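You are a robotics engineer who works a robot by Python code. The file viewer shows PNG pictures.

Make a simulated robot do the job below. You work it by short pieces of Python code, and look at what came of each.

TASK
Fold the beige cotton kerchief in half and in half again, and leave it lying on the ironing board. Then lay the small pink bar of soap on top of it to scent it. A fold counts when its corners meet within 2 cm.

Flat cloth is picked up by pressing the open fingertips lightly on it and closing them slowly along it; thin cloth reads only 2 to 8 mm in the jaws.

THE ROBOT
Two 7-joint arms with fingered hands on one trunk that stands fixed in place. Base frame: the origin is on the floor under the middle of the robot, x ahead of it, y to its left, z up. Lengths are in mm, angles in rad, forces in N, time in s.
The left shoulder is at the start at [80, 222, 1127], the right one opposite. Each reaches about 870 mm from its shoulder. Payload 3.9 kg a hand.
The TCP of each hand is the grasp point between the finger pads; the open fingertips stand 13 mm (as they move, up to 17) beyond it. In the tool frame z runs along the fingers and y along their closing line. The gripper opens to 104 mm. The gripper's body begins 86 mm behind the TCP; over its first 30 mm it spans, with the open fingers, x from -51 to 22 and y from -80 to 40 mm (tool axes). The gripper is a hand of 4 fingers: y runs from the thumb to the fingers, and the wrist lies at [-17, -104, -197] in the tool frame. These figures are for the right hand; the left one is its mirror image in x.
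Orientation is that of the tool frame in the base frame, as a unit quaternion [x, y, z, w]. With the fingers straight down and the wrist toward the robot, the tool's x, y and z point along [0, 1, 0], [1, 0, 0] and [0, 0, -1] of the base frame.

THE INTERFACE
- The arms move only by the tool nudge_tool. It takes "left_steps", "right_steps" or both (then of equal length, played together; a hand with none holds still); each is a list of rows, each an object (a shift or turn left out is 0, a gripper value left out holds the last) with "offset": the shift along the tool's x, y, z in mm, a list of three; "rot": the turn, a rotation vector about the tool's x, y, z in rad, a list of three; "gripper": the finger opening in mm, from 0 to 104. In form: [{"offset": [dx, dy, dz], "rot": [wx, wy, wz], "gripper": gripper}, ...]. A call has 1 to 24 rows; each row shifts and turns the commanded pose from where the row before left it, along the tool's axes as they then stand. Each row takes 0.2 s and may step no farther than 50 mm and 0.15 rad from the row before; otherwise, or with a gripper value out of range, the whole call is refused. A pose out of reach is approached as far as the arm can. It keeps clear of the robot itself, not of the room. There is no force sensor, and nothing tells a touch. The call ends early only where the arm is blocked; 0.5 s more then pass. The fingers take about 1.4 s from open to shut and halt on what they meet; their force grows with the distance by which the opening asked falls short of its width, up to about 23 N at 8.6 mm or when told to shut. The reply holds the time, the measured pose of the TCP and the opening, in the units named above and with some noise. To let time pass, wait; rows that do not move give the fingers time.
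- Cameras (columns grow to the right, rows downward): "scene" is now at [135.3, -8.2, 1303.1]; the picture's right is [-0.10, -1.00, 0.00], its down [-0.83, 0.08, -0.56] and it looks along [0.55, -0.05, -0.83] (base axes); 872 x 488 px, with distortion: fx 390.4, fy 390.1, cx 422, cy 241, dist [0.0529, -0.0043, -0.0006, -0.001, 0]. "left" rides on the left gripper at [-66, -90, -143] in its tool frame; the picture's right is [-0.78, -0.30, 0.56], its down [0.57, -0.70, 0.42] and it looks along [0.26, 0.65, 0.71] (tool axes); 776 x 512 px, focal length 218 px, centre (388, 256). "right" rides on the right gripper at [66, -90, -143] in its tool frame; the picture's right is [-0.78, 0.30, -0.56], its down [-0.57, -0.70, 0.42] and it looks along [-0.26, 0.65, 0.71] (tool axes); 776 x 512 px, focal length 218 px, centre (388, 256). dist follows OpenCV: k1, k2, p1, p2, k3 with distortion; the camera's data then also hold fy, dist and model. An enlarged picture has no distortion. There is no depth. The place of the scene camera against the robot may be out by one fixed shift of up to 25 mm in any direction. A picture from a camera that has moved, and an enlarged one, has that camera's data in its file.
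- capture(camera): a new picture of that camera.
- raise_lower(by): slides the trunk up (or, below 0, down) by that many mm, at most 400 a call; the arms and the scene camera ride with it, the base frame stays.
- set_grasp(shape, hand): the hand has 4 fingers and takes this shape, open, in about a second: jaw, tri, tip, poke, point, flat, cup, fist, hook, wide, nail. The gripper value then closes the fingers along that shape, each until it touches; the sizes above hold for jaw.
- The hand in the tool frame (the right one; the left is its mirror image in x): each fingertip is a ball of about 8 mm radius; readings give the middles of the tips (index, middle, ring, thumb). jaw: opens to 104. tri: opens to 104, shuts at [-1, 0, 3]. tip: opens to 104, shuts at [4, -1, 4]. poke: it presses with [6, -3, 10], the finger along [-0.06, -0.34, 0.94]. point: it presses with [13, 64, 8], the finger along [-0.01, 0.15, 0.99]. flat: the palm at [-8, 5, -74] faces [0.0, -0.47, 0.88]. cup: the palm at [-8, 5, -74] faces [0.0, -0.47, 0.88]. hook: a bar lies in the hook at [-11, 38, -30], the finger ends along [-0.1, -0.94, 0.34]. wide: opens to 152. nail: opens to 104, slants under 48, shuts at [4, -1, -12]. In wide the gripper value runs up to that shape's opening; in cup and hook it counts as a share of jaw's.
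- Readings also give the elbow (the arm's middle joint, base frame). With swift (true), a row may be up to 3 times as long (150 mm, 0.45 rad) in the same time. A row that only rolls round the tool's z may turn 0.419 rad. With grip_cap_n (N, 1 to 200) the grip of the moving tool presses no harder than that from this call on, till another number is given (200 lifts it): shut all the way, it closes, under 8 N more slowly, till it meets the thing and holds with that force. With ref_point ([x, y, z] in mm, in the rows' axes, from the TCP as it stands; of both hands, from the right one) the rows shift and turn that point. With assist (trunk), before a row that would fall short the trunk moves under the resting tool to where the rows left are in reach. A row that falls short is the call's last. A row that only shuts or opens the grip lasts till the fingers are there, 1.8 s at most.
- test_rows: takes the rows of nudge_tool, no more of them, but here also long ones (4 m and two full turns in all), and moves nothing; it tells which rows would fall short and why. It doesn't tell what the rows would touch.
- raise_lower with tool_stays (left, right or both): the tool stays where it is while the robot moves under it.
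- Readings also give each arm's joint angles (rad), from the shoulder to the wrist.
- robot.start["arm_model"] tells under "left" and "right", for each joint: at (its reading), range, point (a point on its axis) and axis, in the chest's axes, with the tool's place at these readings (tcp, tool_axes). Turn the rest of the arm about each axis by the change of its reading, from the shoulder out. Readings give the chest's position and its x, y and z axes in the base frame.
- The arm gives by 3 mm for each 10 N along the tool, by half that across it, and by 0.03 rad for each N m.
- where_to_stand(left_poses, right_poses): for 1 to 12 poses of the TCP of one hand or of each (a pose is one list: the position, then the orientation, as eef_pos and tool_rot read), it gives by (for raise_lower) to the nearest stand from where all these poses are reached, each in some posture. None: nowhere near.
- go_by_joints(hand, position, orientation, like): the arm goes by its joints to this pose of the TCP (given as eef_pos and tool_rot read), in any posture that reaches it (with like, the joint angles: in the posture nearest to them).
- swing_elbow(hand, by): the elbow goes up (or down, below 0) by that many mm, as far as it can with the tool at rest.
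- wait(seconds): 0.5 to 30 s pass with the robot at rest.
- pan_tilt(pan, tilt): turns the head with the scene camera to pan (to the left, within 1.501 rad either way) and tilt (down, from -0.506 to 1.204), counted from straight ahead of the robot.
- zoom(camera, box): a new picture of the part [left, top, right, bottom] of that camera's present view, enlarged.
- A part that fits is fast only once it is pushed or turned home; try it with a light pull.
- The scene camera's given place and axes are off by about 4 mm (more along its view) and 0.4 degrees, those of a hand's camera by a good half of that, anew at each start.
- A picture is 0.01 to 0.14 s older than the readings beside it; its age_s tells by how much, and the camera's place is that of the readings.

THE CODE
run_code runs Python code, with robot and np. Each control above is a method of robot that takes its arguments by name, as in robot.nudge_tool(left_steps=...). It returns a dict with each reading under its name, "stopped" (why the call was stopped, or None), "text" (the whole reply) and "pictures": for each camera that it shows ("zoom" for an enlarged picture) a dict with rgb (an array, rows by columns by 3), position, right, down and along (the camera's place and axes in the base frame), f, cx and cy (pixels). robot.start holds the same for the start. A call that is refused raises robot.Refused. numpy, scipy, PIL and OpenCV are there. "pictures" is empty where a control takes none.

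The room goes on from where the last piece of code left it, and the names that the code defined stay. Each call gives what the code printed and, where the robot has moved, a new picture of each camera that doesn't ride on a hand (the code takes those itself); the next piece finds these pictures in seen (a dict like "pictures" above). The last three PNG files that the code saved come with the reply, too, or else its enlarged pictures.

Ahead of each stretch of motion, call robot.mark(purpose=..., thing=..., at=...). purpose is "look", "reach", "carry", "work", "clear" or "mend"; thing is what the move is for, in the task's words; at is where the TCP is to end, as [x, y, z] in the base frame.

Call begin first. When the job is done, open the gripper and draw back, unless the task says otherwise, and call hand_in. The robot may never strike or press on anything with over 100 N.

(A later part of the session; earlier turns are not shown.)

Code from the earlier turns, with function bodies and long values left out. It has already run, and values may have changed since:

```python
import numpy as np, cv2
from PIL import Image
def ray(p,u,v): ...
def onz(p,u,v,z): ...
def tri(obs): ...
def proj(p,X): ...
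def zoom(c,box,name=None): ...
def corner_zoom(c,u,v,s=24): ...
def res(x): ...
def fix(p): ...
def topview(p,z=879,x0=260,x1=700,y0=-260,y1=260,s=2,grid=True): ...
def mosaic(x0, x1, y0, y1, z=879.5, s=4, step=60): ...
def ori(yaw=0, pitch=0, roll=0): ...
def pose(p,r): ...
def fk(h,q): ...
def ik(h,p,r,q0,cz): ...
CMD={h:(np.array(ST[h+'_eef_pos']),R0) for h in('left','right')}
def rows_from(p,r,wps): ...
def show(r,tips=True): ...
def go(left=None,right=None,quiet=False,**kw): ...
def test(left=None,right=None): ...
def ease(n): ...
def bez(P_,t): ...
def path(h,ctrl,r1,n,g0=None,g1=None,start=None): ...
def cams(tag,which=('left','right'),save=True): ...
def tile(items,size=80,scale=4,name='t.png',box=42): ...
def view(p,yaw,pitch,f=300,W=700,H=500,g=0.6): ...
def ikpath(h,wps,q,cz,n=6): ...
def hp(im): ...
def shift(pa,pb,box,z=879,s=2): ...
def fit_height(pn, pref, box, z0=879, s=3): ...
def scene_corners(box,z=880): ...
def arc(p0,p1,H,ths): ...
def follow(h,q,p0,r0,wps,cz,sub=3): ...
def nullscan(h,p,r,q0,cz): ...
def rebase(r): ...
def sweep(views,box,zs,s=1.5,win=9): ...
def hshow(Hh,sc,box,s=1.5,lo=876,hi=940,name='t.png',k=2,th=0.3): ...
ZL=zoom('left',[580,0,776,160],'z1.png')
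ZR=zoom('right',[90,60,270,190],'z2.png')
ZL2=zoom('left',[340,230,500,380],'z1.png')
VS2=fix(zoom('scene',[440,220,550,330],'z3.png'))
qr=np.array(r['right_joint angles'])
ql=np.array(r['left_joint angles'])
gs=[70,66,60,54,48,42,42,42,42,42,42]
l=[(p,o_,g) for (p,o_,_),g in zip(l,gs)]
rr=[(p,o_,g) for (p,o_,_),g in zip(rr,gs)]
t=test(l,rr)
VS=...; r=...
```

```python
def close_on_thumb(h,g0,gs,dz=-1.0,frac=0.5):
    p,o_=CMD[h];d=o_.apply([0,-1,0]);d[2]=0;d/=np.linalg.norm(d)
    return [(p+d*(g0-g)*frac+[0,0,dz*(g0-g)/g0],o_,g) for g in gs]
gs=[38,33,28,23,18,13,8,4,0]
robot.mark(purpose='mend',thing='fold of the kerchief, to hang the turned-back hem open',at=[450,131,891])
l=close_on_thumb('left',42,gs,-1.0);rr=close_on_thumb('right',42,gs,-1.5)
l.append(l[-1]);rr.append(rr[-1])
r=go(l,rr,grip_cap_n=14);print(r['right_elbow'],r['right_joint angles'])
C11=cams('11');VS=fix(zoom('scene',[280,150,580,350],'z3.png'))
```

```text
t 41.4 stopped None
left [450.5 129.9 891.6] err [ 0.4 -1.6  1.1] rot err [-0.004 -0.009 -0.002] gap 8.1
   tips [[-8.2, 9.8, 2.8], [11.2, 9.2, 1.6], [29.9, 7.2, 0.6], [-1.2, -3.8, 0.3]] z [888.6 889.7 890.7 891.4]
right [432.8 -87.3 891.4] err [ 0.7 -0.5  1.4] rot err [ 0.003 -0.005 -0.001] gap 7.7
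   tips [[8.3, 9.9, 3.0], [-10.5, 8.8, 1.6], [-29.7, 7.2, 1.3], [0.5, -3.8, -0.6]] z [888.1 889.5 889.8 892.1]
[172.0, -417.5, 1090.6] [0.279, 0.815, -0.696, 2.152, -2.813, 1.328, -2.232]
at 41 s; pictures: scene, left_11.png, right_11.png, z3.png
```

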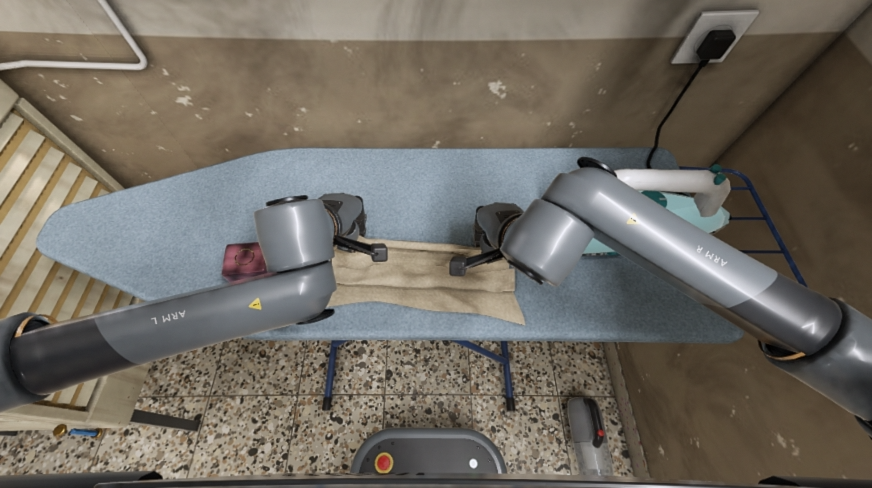

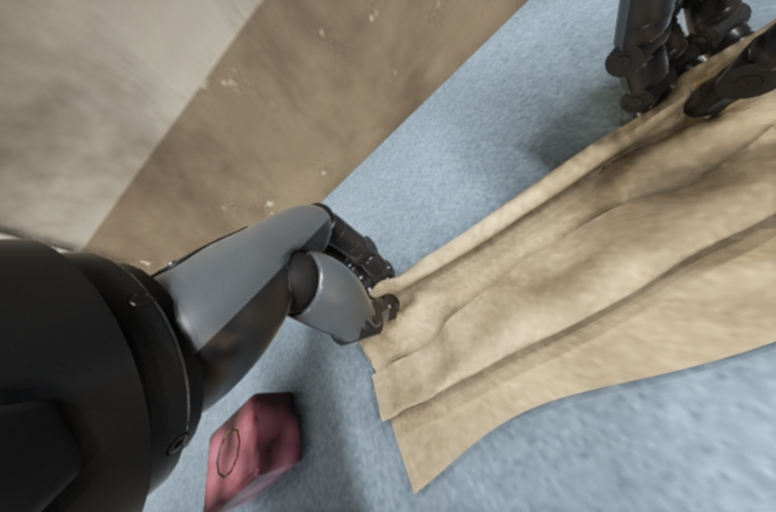

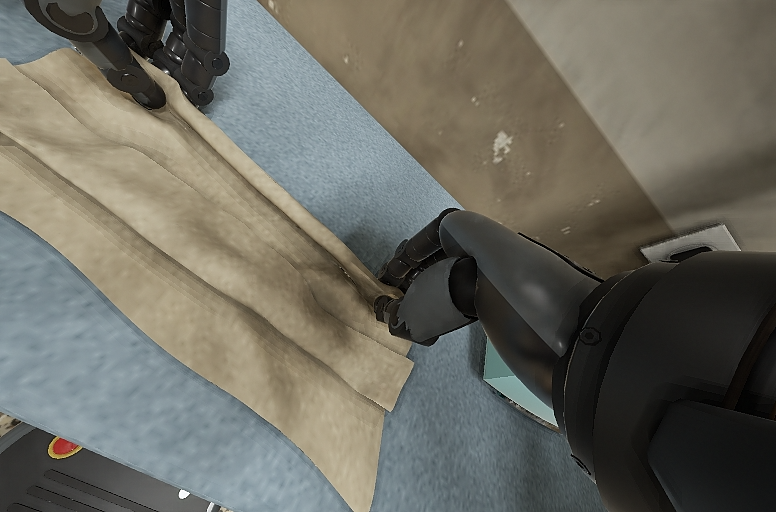

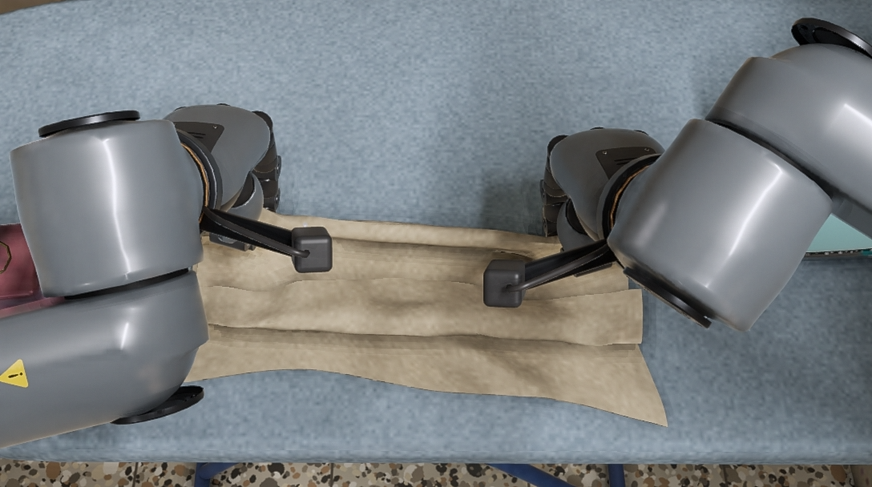

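```python
robot.mark(purpose='mend',thing='kerchief, to hang the turned-back hem open',at=[474,131,1035])
l=path('left',[[455,131,970],[474,131,1035]],ori(-4,-2,0),12)
rr=path('right',[[437,-87,970],[456,-87,1035]],ori(5,-2,-4),12)
o=follow('right',np.array(r['right_joint angles']),*CMD['right'],rr,1285.5);print(o[-1][0].round(2),o[-1][2].round())
o2=follow('left',np.array(r['left_joint angles']),*CMD['left'],l,1285.5);print(o2[-1][0].round(2),o2[-1][2].round())
t=test(l,rr);print(t)
if 'every row' in t and o[-1][2][2]<1158:
    r=go(l,rr);print(r['right_elbow'],r['right_joint angles'],r['left_elbow'],r['chest position'])
    C12=cams('12');VS=fix(zoom('scene',[280,130,580,330],'z3.png'))
```

```text
[ 0.55  0.79 -0.52  2.24 -2.57  1.72 -2.31] [ 239. -402. 1123.]
[ 0.55  1.1  -0.84  2.44  0.56 -1.46  1.23] [ 211.  458. 1179.]
every row is in reach
left fingertips at the last pose, as now bent (base frame): [[483.0, 121.0, 1032.0], [483.0, 140.0, 1033.0], [483.0, 160.0, 1034.0], [470.0, 129.0, 1035.0]]
right fingertips at the last pose, as now bent (base frame): [[466.0, -79.0, 1031.0], [466.0, -98.0, 1033.0], [466.0, -117.0, 1036.0], [453.0, -87.0, 1035.0]]
t 44.3 stopped None
left [ 473.9  129.7 1033.9] err [-0.1 -1.3 -1.1] rot err [-0.001 -0.004 -0.002] gap 4.9
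   tips [[-8.1, 10.0, 3.3], [10.7, 8.9, 3.5], [30.1, 4.6, 0.7], [0.1, -4.3, 0.1]] z [1030.3 1030.1 1033.  1033.9]
right [ 458.1  -85.3 1034.7] err [ 2.1  1.7 -0.3] rot err [ 0.003  0.002 -0.004] gap 5.4
   tips [[8.3, 10.4, 3.5], [-10.5, 8.8, 1.6], [-30.2, 4.0, 1.2], [0.2, -2.9, -0.3]] z [1030.3 1033.5 1035.4 1035.1]
[251.2, -412.6, 1151.6] [0.635, 0.873, -0.604, 2.225, -2.498, 1.665, -2.217] [214.0, 456.0, 1174.2] [-0.1, -0.1, 1285.7]
at 46 s; pictures: scene, left_12.png, right_12.png, z3.png
```

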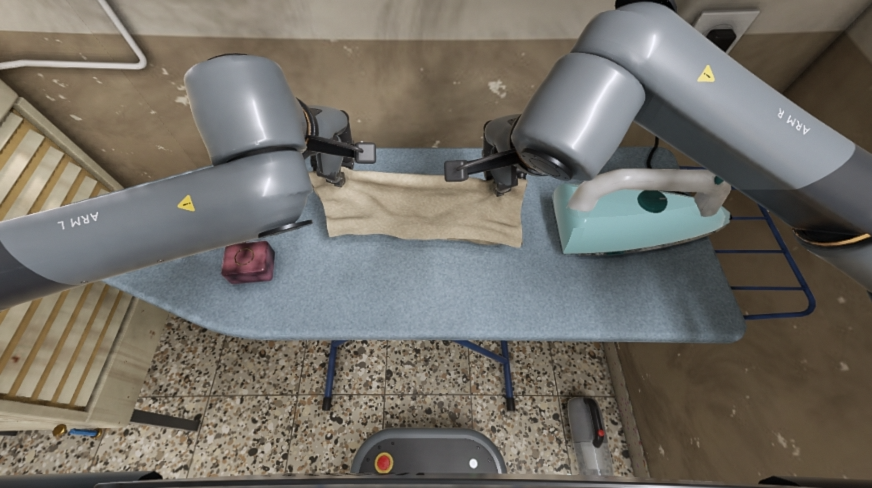

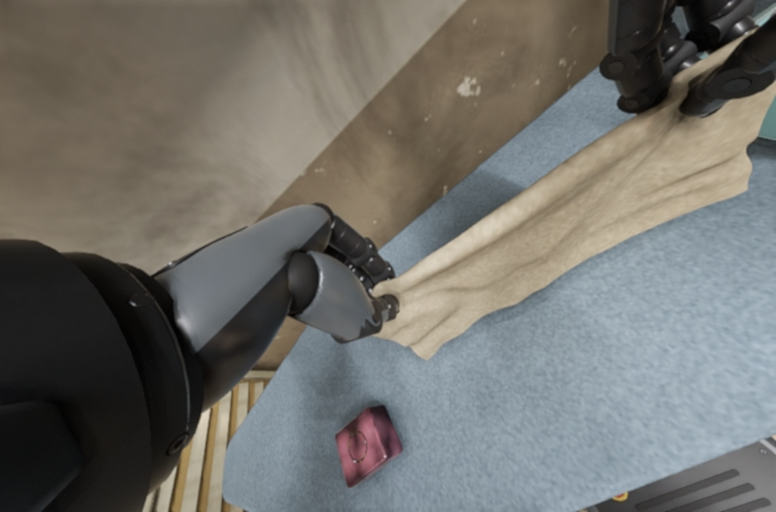

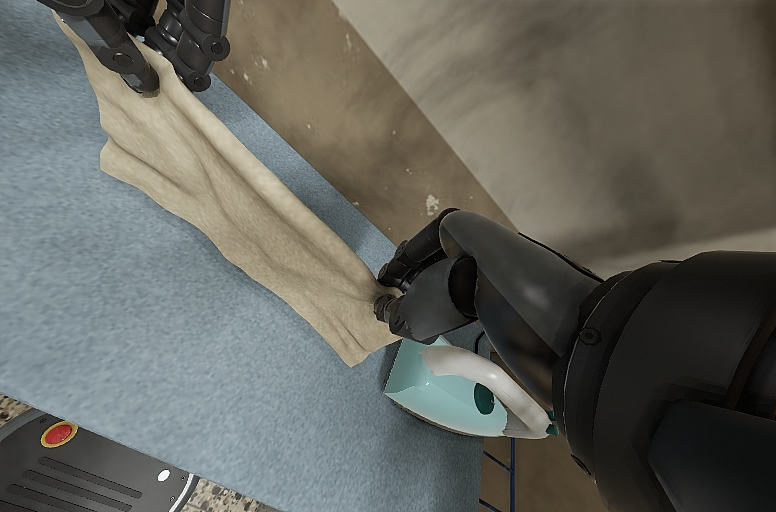

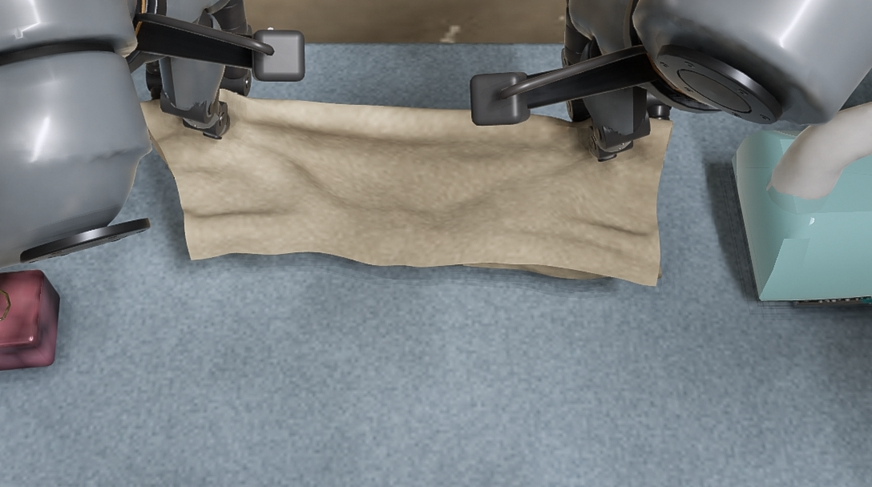

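```python
def clr(e): return float(np.linalg.norm([max(0,e[0]-300),max(0,e[1]+425),max(0,1238-e[2])]))
robot.mark(purpose='work',thing='lay the once-folded kerchief on the ironing board',at=[610,124,897])
l=path('left',[[525,128,995],[590,125,930],[610,124,897]],ori(-3,-20,0),13)
rr=path('right',[[508,-88,995],[574,-91,930],[594,-92,897]],ori(3,-20,0),13)
o=follow('right',np.array(r['right_joint angles']),*CMD['right'],rr,1285.5);print([(a[2].round().tolist(),round(clr(a[2]))) for a in o[::2]],o[-1][0].round(2))
t=test(l,rr);print(t)
if 'every row' in t and min(clr(a[2]) for a in o)>80:
    r=go(l,rr);print(r['right_elbow'],r['right_joint angles'],r['left_elbow'],r['chest position'])
    C13=cams('13');VS=fix(zoom('scene',[280,110,580,310],'z3.png'))
```

```text
[([252.0, -413.0, 1151.0], 88), ([256.0, -406.0, 1146.0], 94), ([263.0, -393.0, 1140.0], 103), ([274.0, -375.0, 1134.0], 116), ([286.0, -355.0, 1130.0], 129), ([294.0, -338.0, 1128.0], 140), ([299.0, -330.0, 1128.0], 146)] [ 0.77  0.56 -0.68  1.28 -2.4   1.37 -2.6 ]
every row is in reach
left fingertips at the last pose, as now bent (base frame): [[618.0, 114.0, 890.0], [617.0, 133.0, 892.0], [616.0, 153.0, 895.0], [607.0, 123.0, 899.0]]
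right fingertips at the last pose, as now bent (base frame): [[602.0, -84.0, 889.0], [603.0, -103.0, 892.0], [600.0, -122.0, 894.0], [592.0, -93.0, 898.0]]
t 48.8 stopped None
left [609.7 123.5 897.6] err [-0.3 -0.5  0.6] rot err [-0.001 -0.005 -0.003] gap 4.9
   tips [[-8.1, 10.0, 3.3], [10.7, 8.9, 3.5], [30.1, 4.6, 0.7], [0.1, -4.3, 0.1]] z [891.1 891.3 895.4 899. ]
right [594.7 -93.3 895.8] err [ 0.7 -1.3 -1.2] rot err [-0.001 -0.001 -0.003] gap 5.4
   tips [[8.3, 10.4, 3.5], [-10.5, 8.8, 1.6], [-30.2, 4.0, 1.2], [0.2, -2.9, -0.3]] z [888.9 891.3 893.3 897.1]
[299.6, -330.4, 1132.4] [0.775, 0.562, -0.688, 1.278, -2.398, 1.361, -2.599] [297.3, 352.0, 1143.0] [0.3, -0.7, 1286.0]
at 49 s; pictures: scene, left_13.png, right_13.png, z3.png
```

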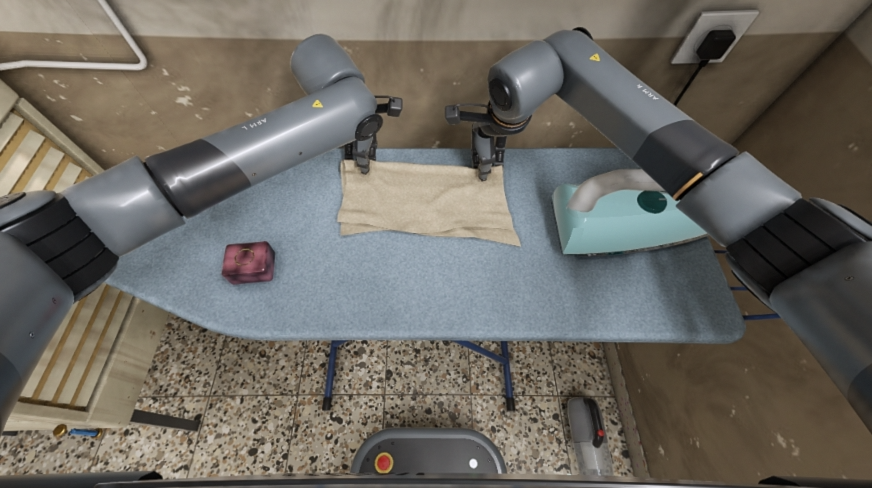

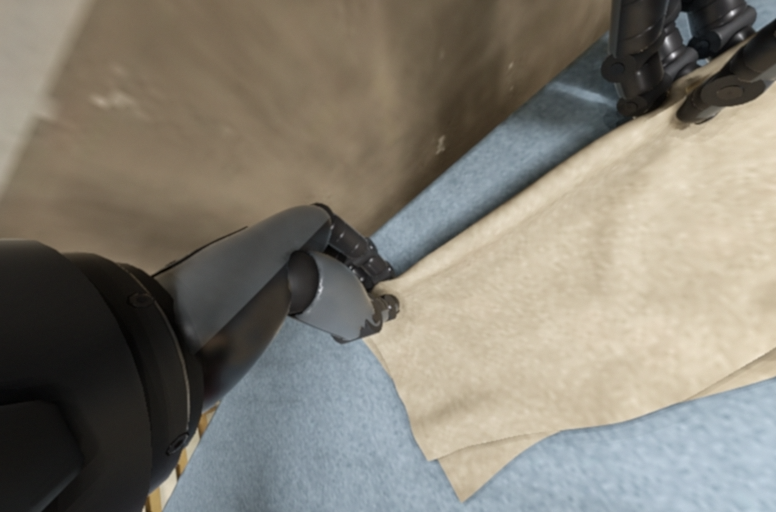

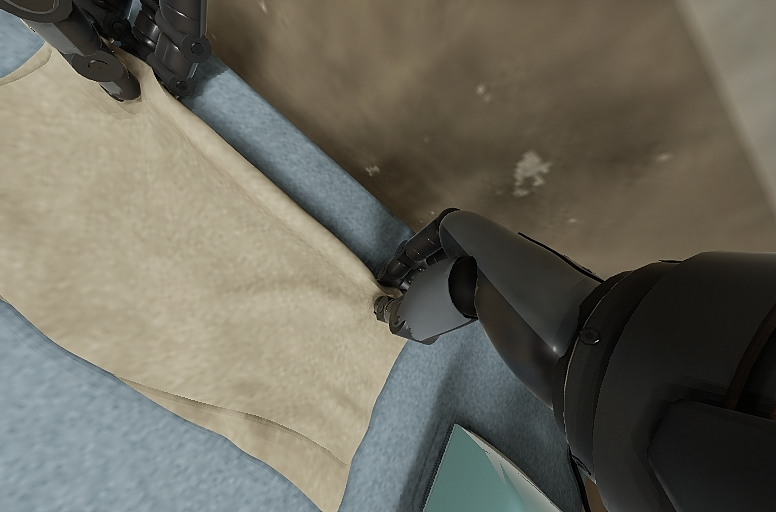

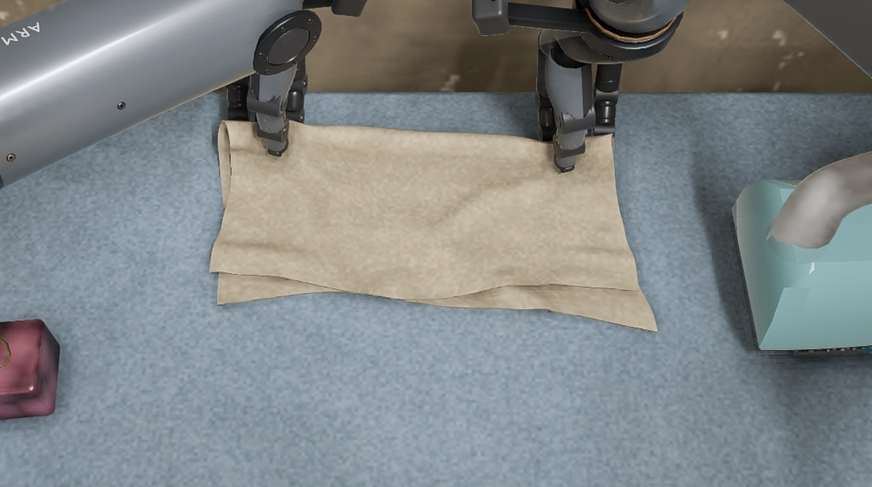

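```python
ZS1=fix(zoom('scene',[320,195,400,255],'z1.png'));ZS2=fix(zoom('scene',[465,200,545,260],'z2.png'))
for nm,(u,v,z) in dict(TL=(210,272,883),BL=(218,303,880),TR=(638,290,883),BR=(657,331,880)).items(): print(nm,onz(VS,u,v,z).round(1))
print(tri([(VS,210,272),(C13['left'],428,460)]),tri([(VS,638,290),(C13['right'],348,465)]))
Image.fromarray(topview(VS,882,420,680,-170,200,2.5)).save('top.png')
```

```text
TL [497.3 164.4 883. ]
BL [473.4 156.8 880. ]
TR [ 482.1 -138.3  883. ]
BR [ 450.8 -148.4  880. ]
(array([499.01238554, 166.25075938, 881.62725711]), [1.5637292994436338, 1.5637292994437035]) (array([ 482.43693196, -139.07029251,  883.19617133]), [0.8198102350529316, 0.8198102350529021])
at 49 s; pictures: z1.png, z2.png, top.png
```

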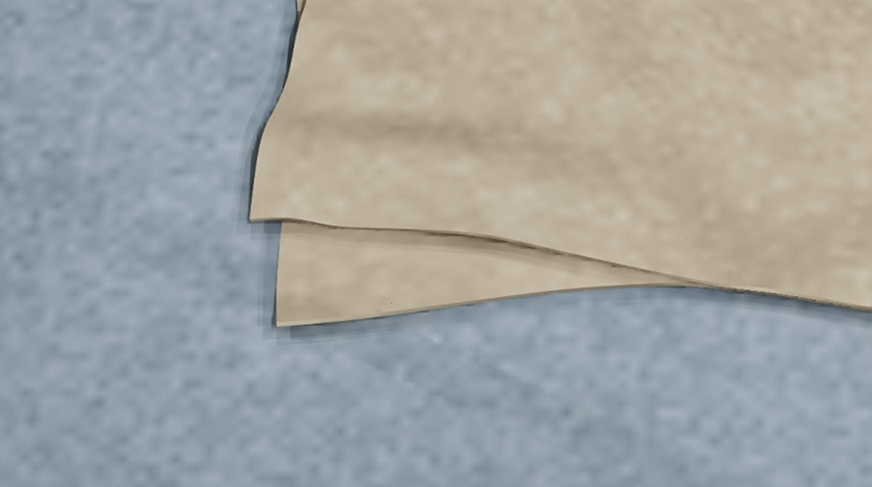

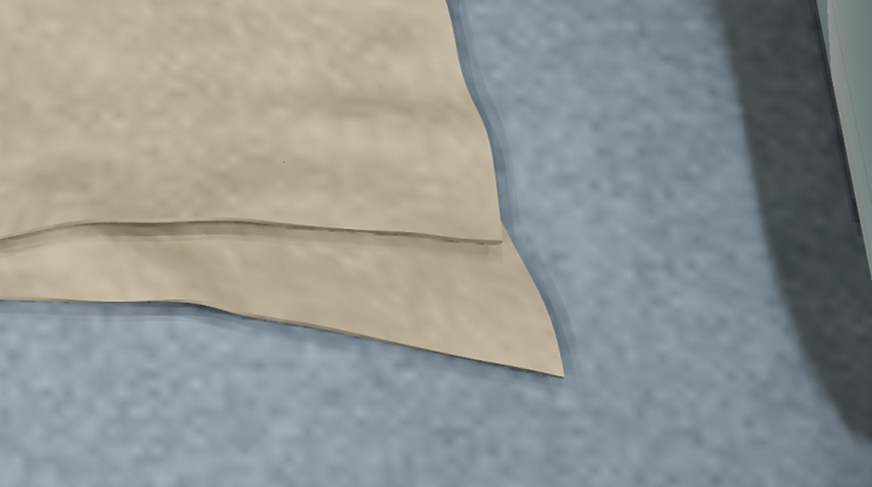

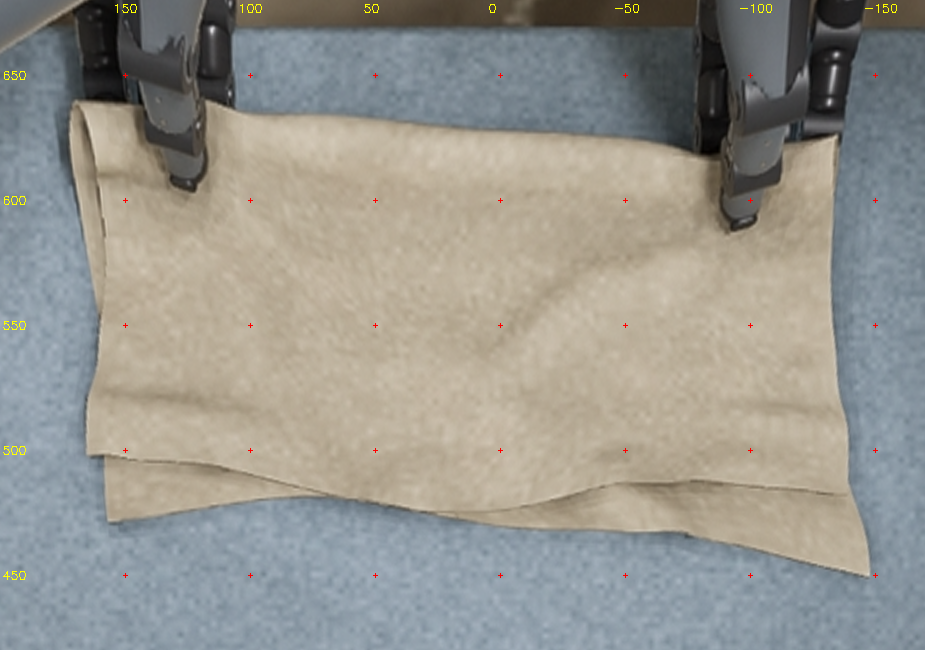

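```python
def tcp_for_thumb(th,o_,g): return np.array(th,float)-o_.apply([0,-(8.5+g/2),3.0])
def thumb_slide(h,yaw,th0,d):
    th0=np.array(th0,float);d=np.array(list(d)+[0.])
    w=[]
    for dz,pit,g in[(6,-14,8),(3,-8,14),(1,-2,20),(0,2,26)]:
        o_=ori(yaw,pit,0);w.append((tcp_for_thumb(th0+[0,0,dz],o_,g),o_,g))
    for i,t in enumerate(ease(6)):
        g=26+4*(i+1);o_=ori(yaw,2+5*t,0);w.append((tcp_for_thumb(th0+d*t,o_,g),o_,g))
    return w
robot.mark(purpose='work',thing='draw the top layer of the kerchief corner to corner',at=[611,115,897])
l=thumb_slide('left',-3,[602,123.5,889.7],(-24,-8));rr=thumb_slide('right',3,[587,-93,889.7],(-31,-10))
print(np.round([a[0] for a in l]))
t=test(l,rr);print(t)
if 'every row' in t:
    r=go(l,rr);print(r['right_elbow'])
    C14=cams('14',save=False);VS=fix(zoom('scene',[280,110,580,310],'z3.png'))
    Image.fromarray(topview(VS,882,420,680,-170,200,2.5)).save('top.png')
```

```text
[[615. 123. 896.]
 [618. 123. 894.]
 [621. 123. 893.]
 [623. 122. 893.]
 [623. 121. 894.]
 [621. 120. 894.]
 [617. 118. 895.]
 [614. 116. 896.]
 [611. 115. 896.]
 [611. 114. 897.]]
every row is in reach
left fingertips at the last pose, as now bent (base frame): [[621.0, 104.0, 895.0], [620.0, 123.0, 895.0], [618.0, 143.0, 897.0], [607.0, 113.0, 897.0]]
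right fingertips at the last pose, as now bent (base frame): [[599.0, -93.0, 894.0], [599.0, -112.0, 895.0], [596.0, -132.0, 896.0], [586.0, -102.0, 896.0]]
t 51.5 stopped None
left [612.1 112.9 897.9] err [ 1.3 -0.9  1.1] rot err [-0.002 -0.002 -0.003] gap 50.2
   tips [[-10.1, 31.7, 4.3], [11.8, 33.0, 4.2], [31.9, 33.5, 1.0], [-0.3, -35.0, 3.6]] z [897.6 897.8 901.  890. ]
right [ 588.8 -102.2  897.3] err [-0.  -0.9  0.5] rot err [-0.002  0.007 -0.006] gap 51.5
   tips [[10.6, 32.0, 4.2], [-11.1, 32.8, 4.2], [-32.1, 33.1, 0.5], [0.4, -37.8, 2.1]] z [896.8 896.9 900.6 890.9]
[246.5, -393.0, 1120.9]
at 51 s; pictures: scene, z3.png, top.png
```

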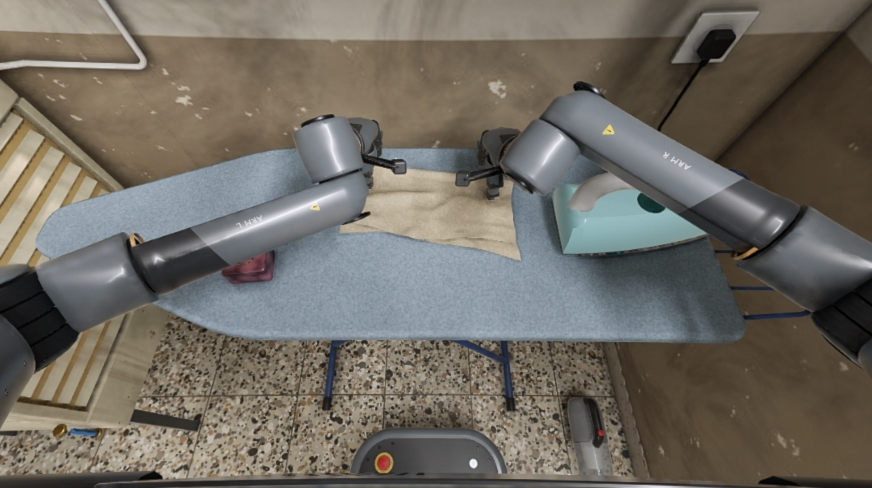

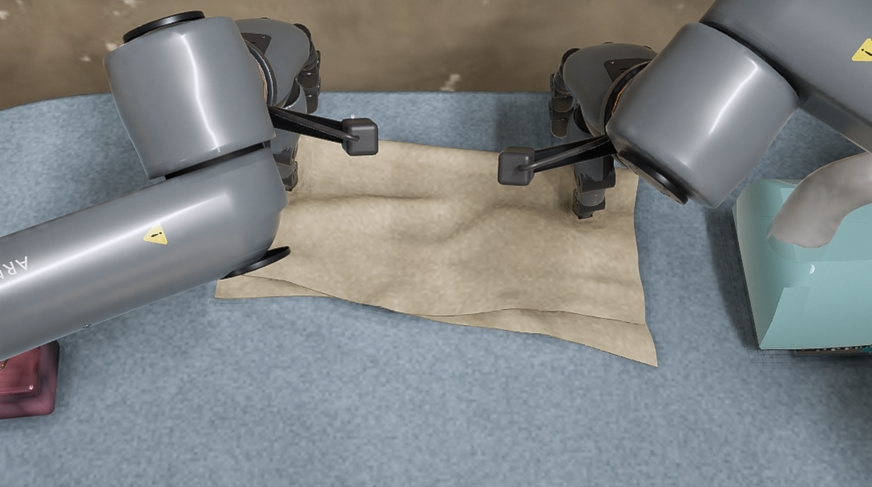

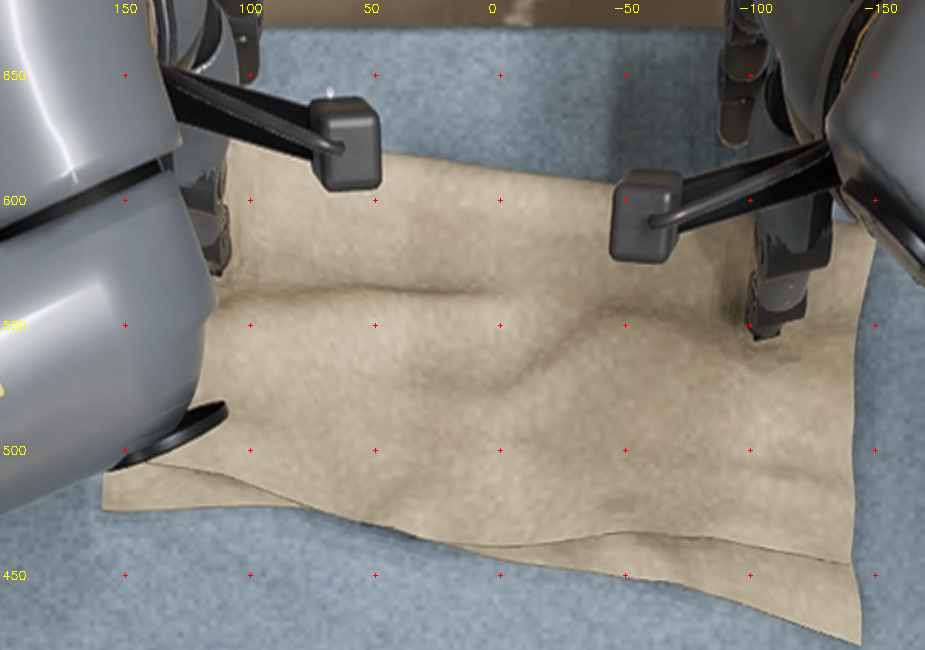

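```python
Image.fromarray(C14['left']['rgb']).save('l.png');Image.fromarray(C14['right']['rgb']).save('r.png')
ZR=zoom('right',[0,10,240,200],'z2.png')
```

```text
at 51 s; pictures: l.png, r.png, z2.png
```

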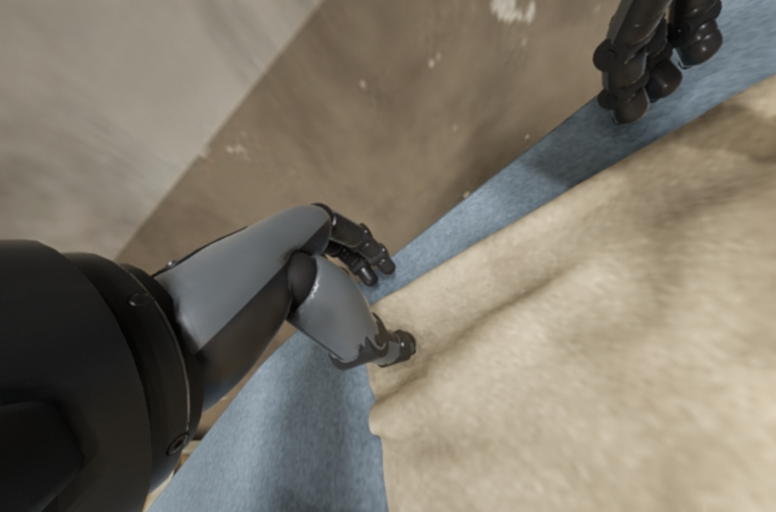

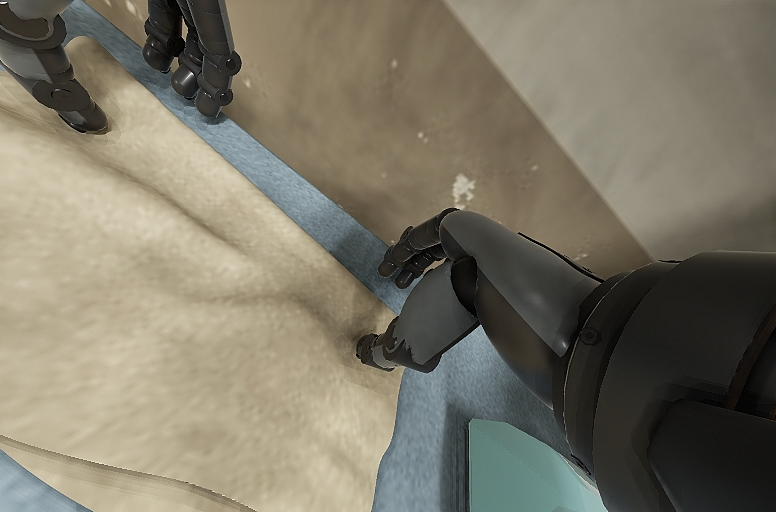

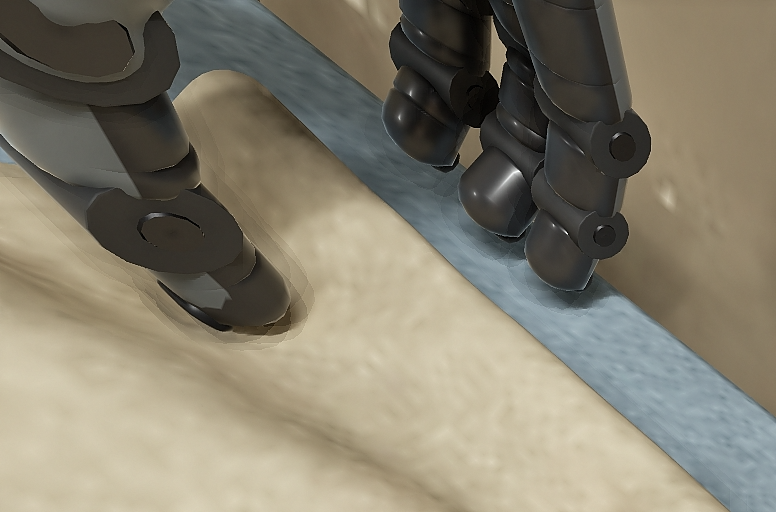

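```python
robot.mark(purpose='reach',thing='open corners of the kerchief',at=[497,149,915])
l=path('left',[[612,116,935],[520,145,945],[497,149,915]],ori(6,0,0),8,50,22)
rr=path('right',[[588,-103,935],[470,-128,945],[446,-131,915]],ori(10,0,0),8,50,22)
gs=[50,46,42,38,34,30,26,22]
l=[(p,o_,g) for (p,o_,_),g in zip(l,gs)];rr=[(p,o_,g) for (p,o_,_),g in zip(rr,gs)]
o=follow('right',np.array(r['right_joint angles']),*CMD['right'],rr,1285.5);print([(a[2].round().tolist(),round(clr(a[2]))) for a in o[1::2]],o[-1][0].round(2))
t=test(l,rr);print(t)
if 'every row' in t and min(clr(a[2]) for a in o)>80:
    r=go(l,rr);print(r['right_elbow'],r['right_joint angles'],r['left_elbow'])
    C15=cams('15');VS=fix(zoom('scene',[280,110,580,310],'z3.png'))
```

```text
[([245.0, -402.0, 1129.0], 112), ([220.0, -431.0, 1142.0], 96), ([189.0, -457.0, 1155.0], 83), ([177.0, -463.0, 1158.0], 80)] [ 0.37  1.09 -0.73  2.18 -2.6   1.13 -2.23]
every row is in reach
left fingertips at the last pose, as now bent (base frame): [[530.0, 142.0, 911.0], [529.0, 163.0, 911.0], [527.0, 184.0, 914.0], [463.0, 145.0, 912.0]]
right fingertips at the last pose, as now bent (base frame): [[476.0, -116.0, 910.0], [481.0, -136.0, 910.0], [484.0, -157.0, 914.0], [410.0, -137.0, 913.0]]
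t 53.6 stopped None
left [499.  148.  915.4] err [ 2.  -1.   0.4] rot err [-0.007 -0.007 -0.001] gap 24.1
   tips [[-8.1, 17.1, 3.5], [11.1, 19.9, 3.0], [30.9, 19.6, 1.1], [-0.2, -16.8, 1.9]] z [912.1 912.5 914.2 913.4]
right [ 447.7 -130.9  916.2] err [1.7 0.1 1.2] rot err [ 0.006 -0.002 -0.008] gap 26.3
   tips [[9.3, 18.5, 3.2], [-11.7, 20.0, 2.8], [-31.2, 19.1, -0.3], [-0.3, -17.0, 1.7]] z [913.1 913.4 916.4 914.4]
[178.8, -460.6, 1161.5] [0.379, 1.094, -0.731, 2.18, -2.604, 1.126, -2.22] [185.5, 437.3, 1122.9]
at 54 s; pictures: scene, left_15.png, right_15.png, z3.png
```

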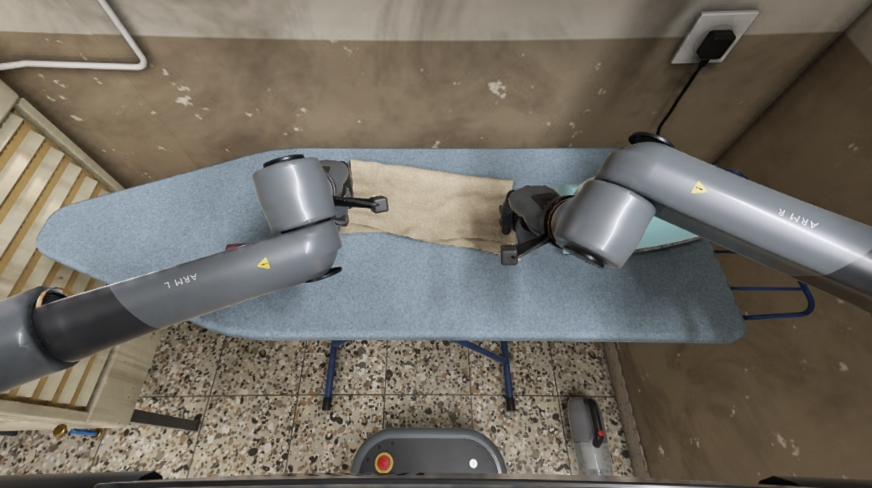

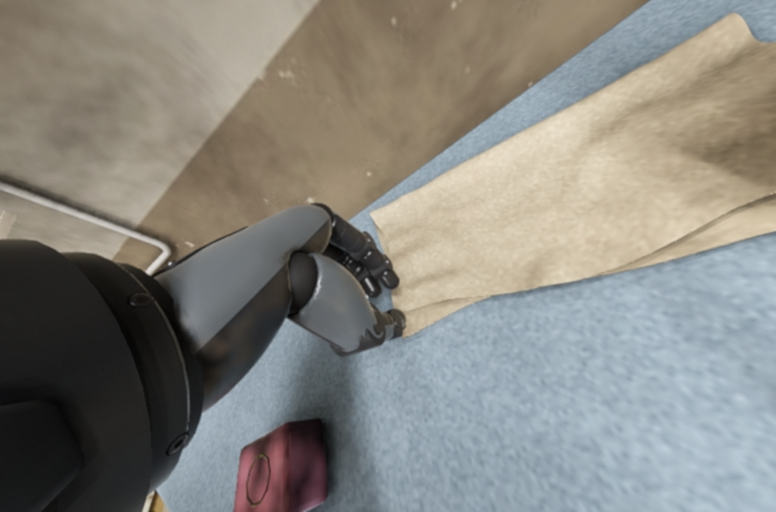

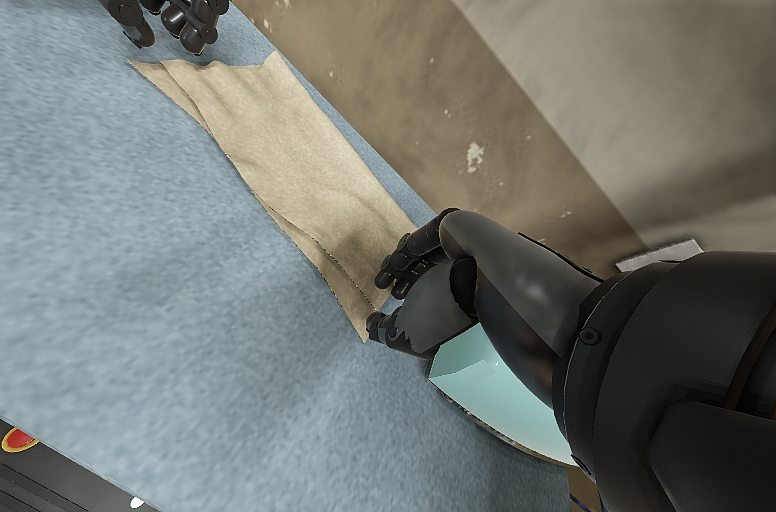

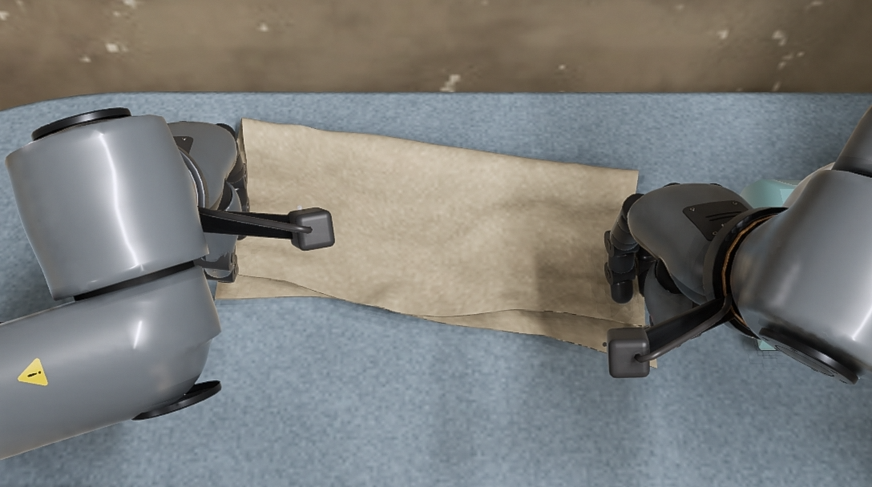

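```python
ZA=zoom('right',[110,20,300,150],'z1.png')
ZL=zoom('left',[350,250,490,370]);ZR=zoom('right',[320,250,440,370])
Image.fromarray(np.hstack([topview(ZL,881,450,550,90,190,5),topview(ZR,881,400,500,-170,-70,5)])).save('t.png')
Image.fromarray(topview(VS,882,400,680,-170,200,2.5)).save('top.png')
```

```text
at 54 s; pictures: z1.png, t.png, top.png
```

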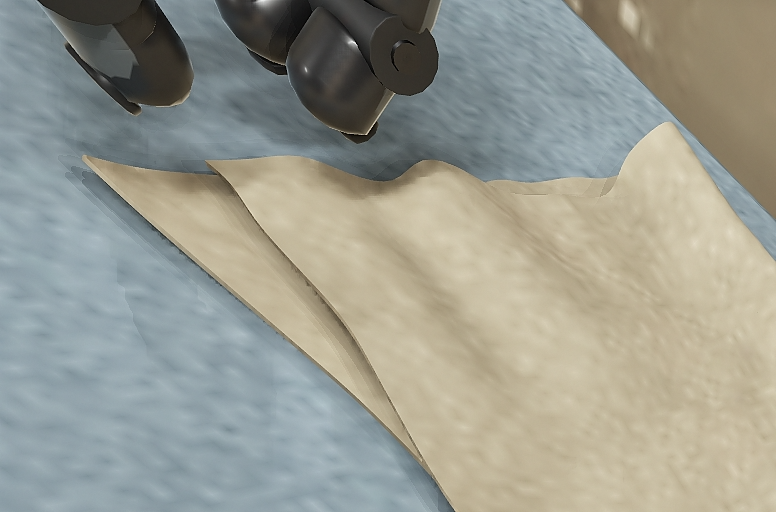

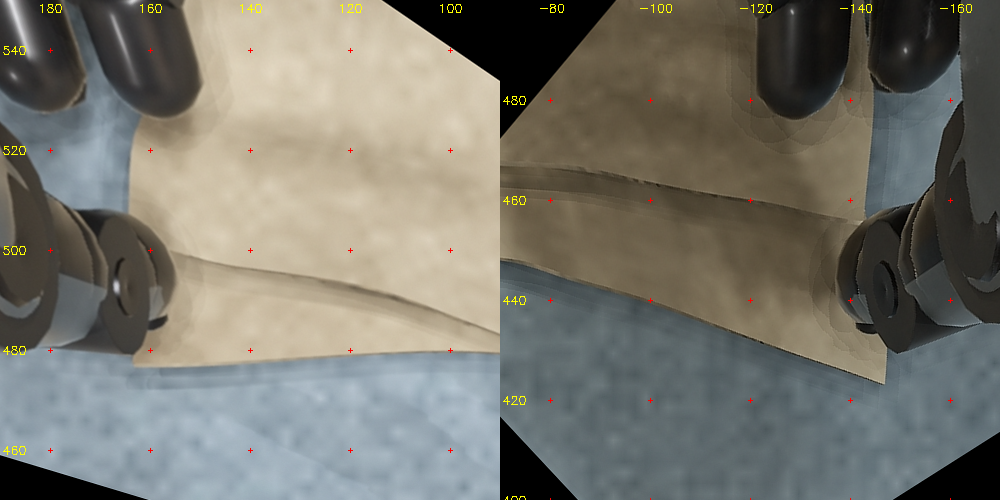

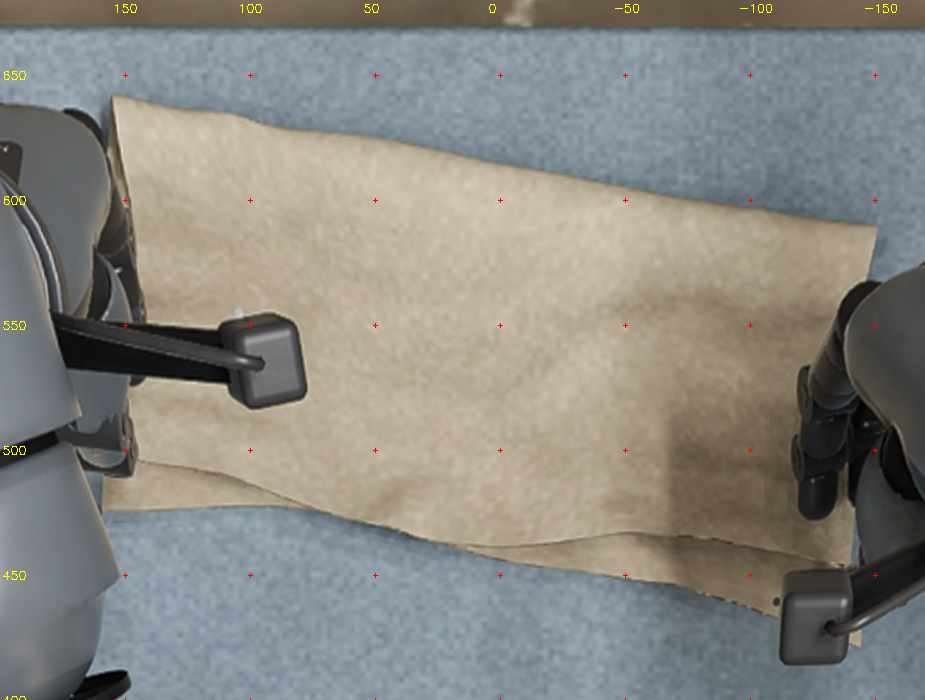

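```python
THL=np.array([480.5,149,887.6]);THR=np.array([430,-136,887.6])
robot.mark(purpose='reach',thing='open corners of the kerchief',at=[499,151,892])
oL=ori(6,5,0);oR=ori(10,4.5,0)
l=path('left',[tcp_for_thumb(THL,oL,22)],oL,4);rr=path('right',[tcp_for_thumb(THR,oR,29)],oR,4)
rr=[(p,o_,29) for p,o_,_ in rr]
w=[(tcp_for_thumb(THR,ori(10,9,0),3),ori(10,9,0))]
o=follow('right',np.array(r['right_joint angles']),*CMD['right'],rr+w,1285.5);print([(a[2].round().tolist(),round(clr(a[2]))) for a in o],o[-1][0].round(2))
t=test(l,rr);print(t)
if 'every row' in t and min(clr(a[2]) for a in o)>74:
    r=go(l,rr);print(r['right_elbow'],r['right_joint angles'],r['left_elbow'])
    ZL=zoom('left',[350,250,490,370],'z1.png');ZR=zoom('right',[320,250,440,370],'z2.png');ZA=zoom('right',[100,20,290,150],'z3.png')
```

```text
[([177.0, -463.0, 1157.0], 81), ([173.0, -463.0, 1154.0], 84), ([169.0, -462.0, 1151.0], 87), ([167.0, -462.0, 1149.0], 89), ([138.0, -467.0, 1142.0], 96)] [ 0.19  1.08 -0.67  2.22 -2.81  0.98 -2.2 ]
every row is in reach
left fingertips at the last pose, as now bent (base frame): [[518.0, 144.0, 891.0], [519.0, 163.0, 891.0], [516.0, 183.0, 893.0], [483.0, 148.0, 889.0]]
right fingertips at the last pose, as now bent (base frame): [[470.0, -120.0, 890.0], [474.0, -140.0, 891.0], [476.0, -160.0, 893.0], [435.0, -135.0, 889.0]]
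t 54.9 stopped None
left [499.  149.6 894.6] err [-0.6 -1.4  2.3] rot err [-0.006 -0.005 -0.002] gap 21.9
   tips [[-8.4, 19.1, 4.2], [11.1, 19.6, 4.3], [30.9, 19.6, 1.1], [-1.2, -20.2, 2.9]] z [892.2 892.  895.1 889.9]
right [ 450.1 -132.9  893.8] err [-2.2 -0.8  1.4] rot err [ 0.     0.    -0.002] gap 27.6
   tips [[8.8, 22.0, 4.0], [-10.6, 22.2, 3.6], [-31.9, 21.6, 0.1], [-0.7, -23.0, 2.7]] z [891.5 891.9 895.4 889.3]
[164.0, -458.5, 1147.2] [0.307, 1.068, -0.744, 2.168, -2.752, 1.045, -2.187] [172.6, 434.9, 1114.7]
at 55 s; pictures: scene, z1.png, z2.png, z3.png
```

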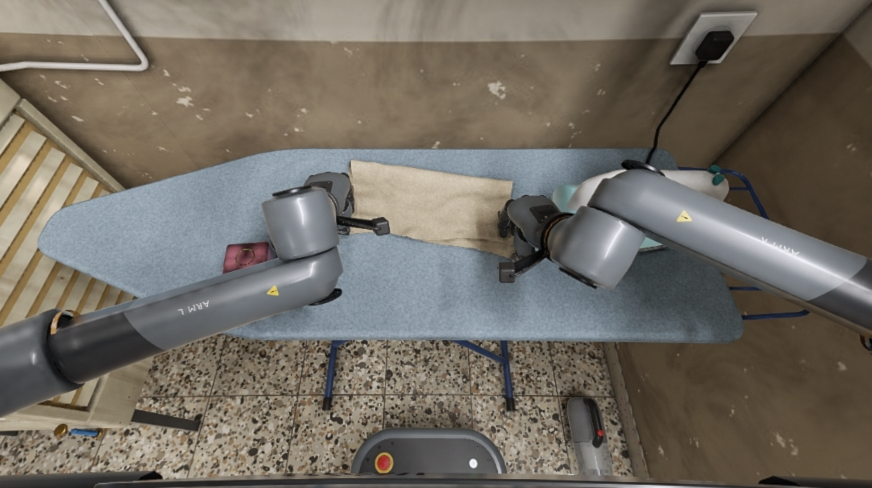

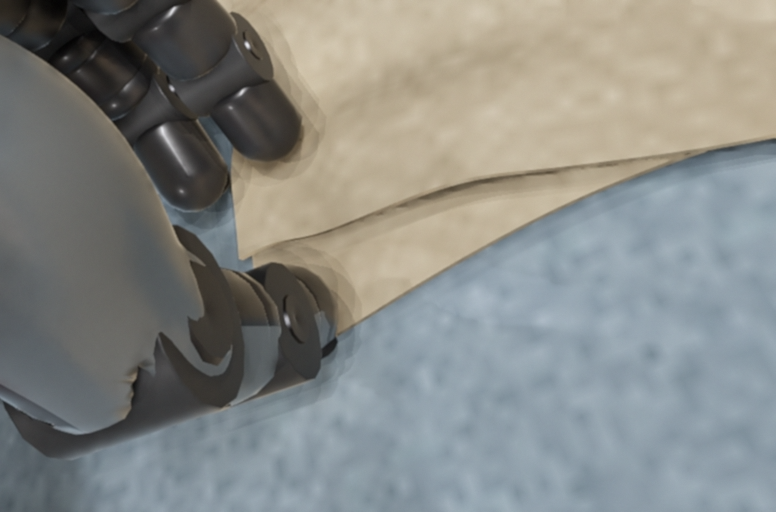

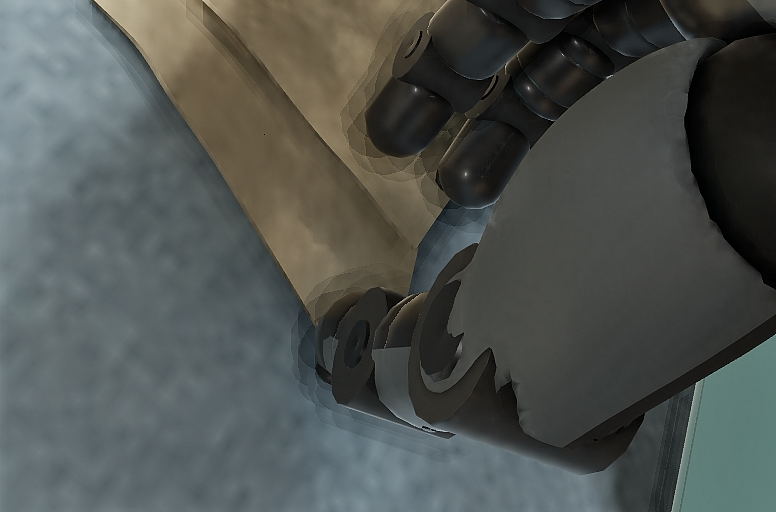

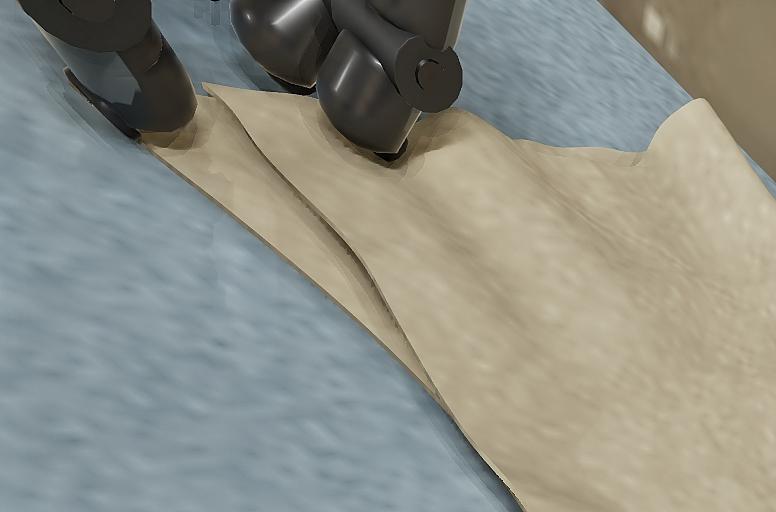

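```python
robot.mark(purpose='work',thing='draw the top layer of the kerchief corner to corner',at=[491,150,891])
def draw(TH,yaw,gs,pits):
    return [(tcp_for_thumb(TH,ori(yaw,p,0),g),ori(yaw,p,0),g) for g,p in zip(gs,pits)]
l=draw(THL+[0.5,0,-0.3],6,[22,22,19,16,13,10,7,4],[3.5,3,3,3.3,3.6,4,4.5,5])
rr=draw(THR+[0.5,0,-0.3],10,[29,26,22,18,14,10,7,4],[3,2.5,2.7,3,3.4,4,4.5,5])
r=go(l,rr);print(r['right_elbow'],r['right_joint angles'])
ZL=zoom('left',[340,220,540,380],'z1.png');ZR=zoom('right',[260,200,440,370],'z2.png');ZA=zoom('right',[100,20,290,150],'z3.png')
```

```text
t 56.9 stopped None
left [491.5 148.7 891.2] err [ 0.4 -1.4 -0. ] rot err [-0.     0.001 -0.004] gap 4.6
   tips [[-6.9, 6.7, 2.4], [11.2, 6.9, 2.2], [30.1, 5.0, 1.2], [-1.0, -0.6, 0.2]] z [889.4 889.6 890.4 890.9]
right [ 441.4 -135.4  891.7] err [ 0.9 -1.2  0.5] rot err [-0.001  0.006  0.001] gap 6.6
   tips [[5.7, 7.5, 2.0], [-10.9, 8.9, 3.5], [-29.4, 8.4, -0.5], [0.4, 0.3, -1.8]] z [890.3 888.9 892.9 893.5]
[156.9, -467.3, 1154.7] [0.281, 1.091, -0.747, 2.199, -2.777, 1.035, -2.166]
at 57 s; pictures: scene, z1.png, z2.png, z3.png
```

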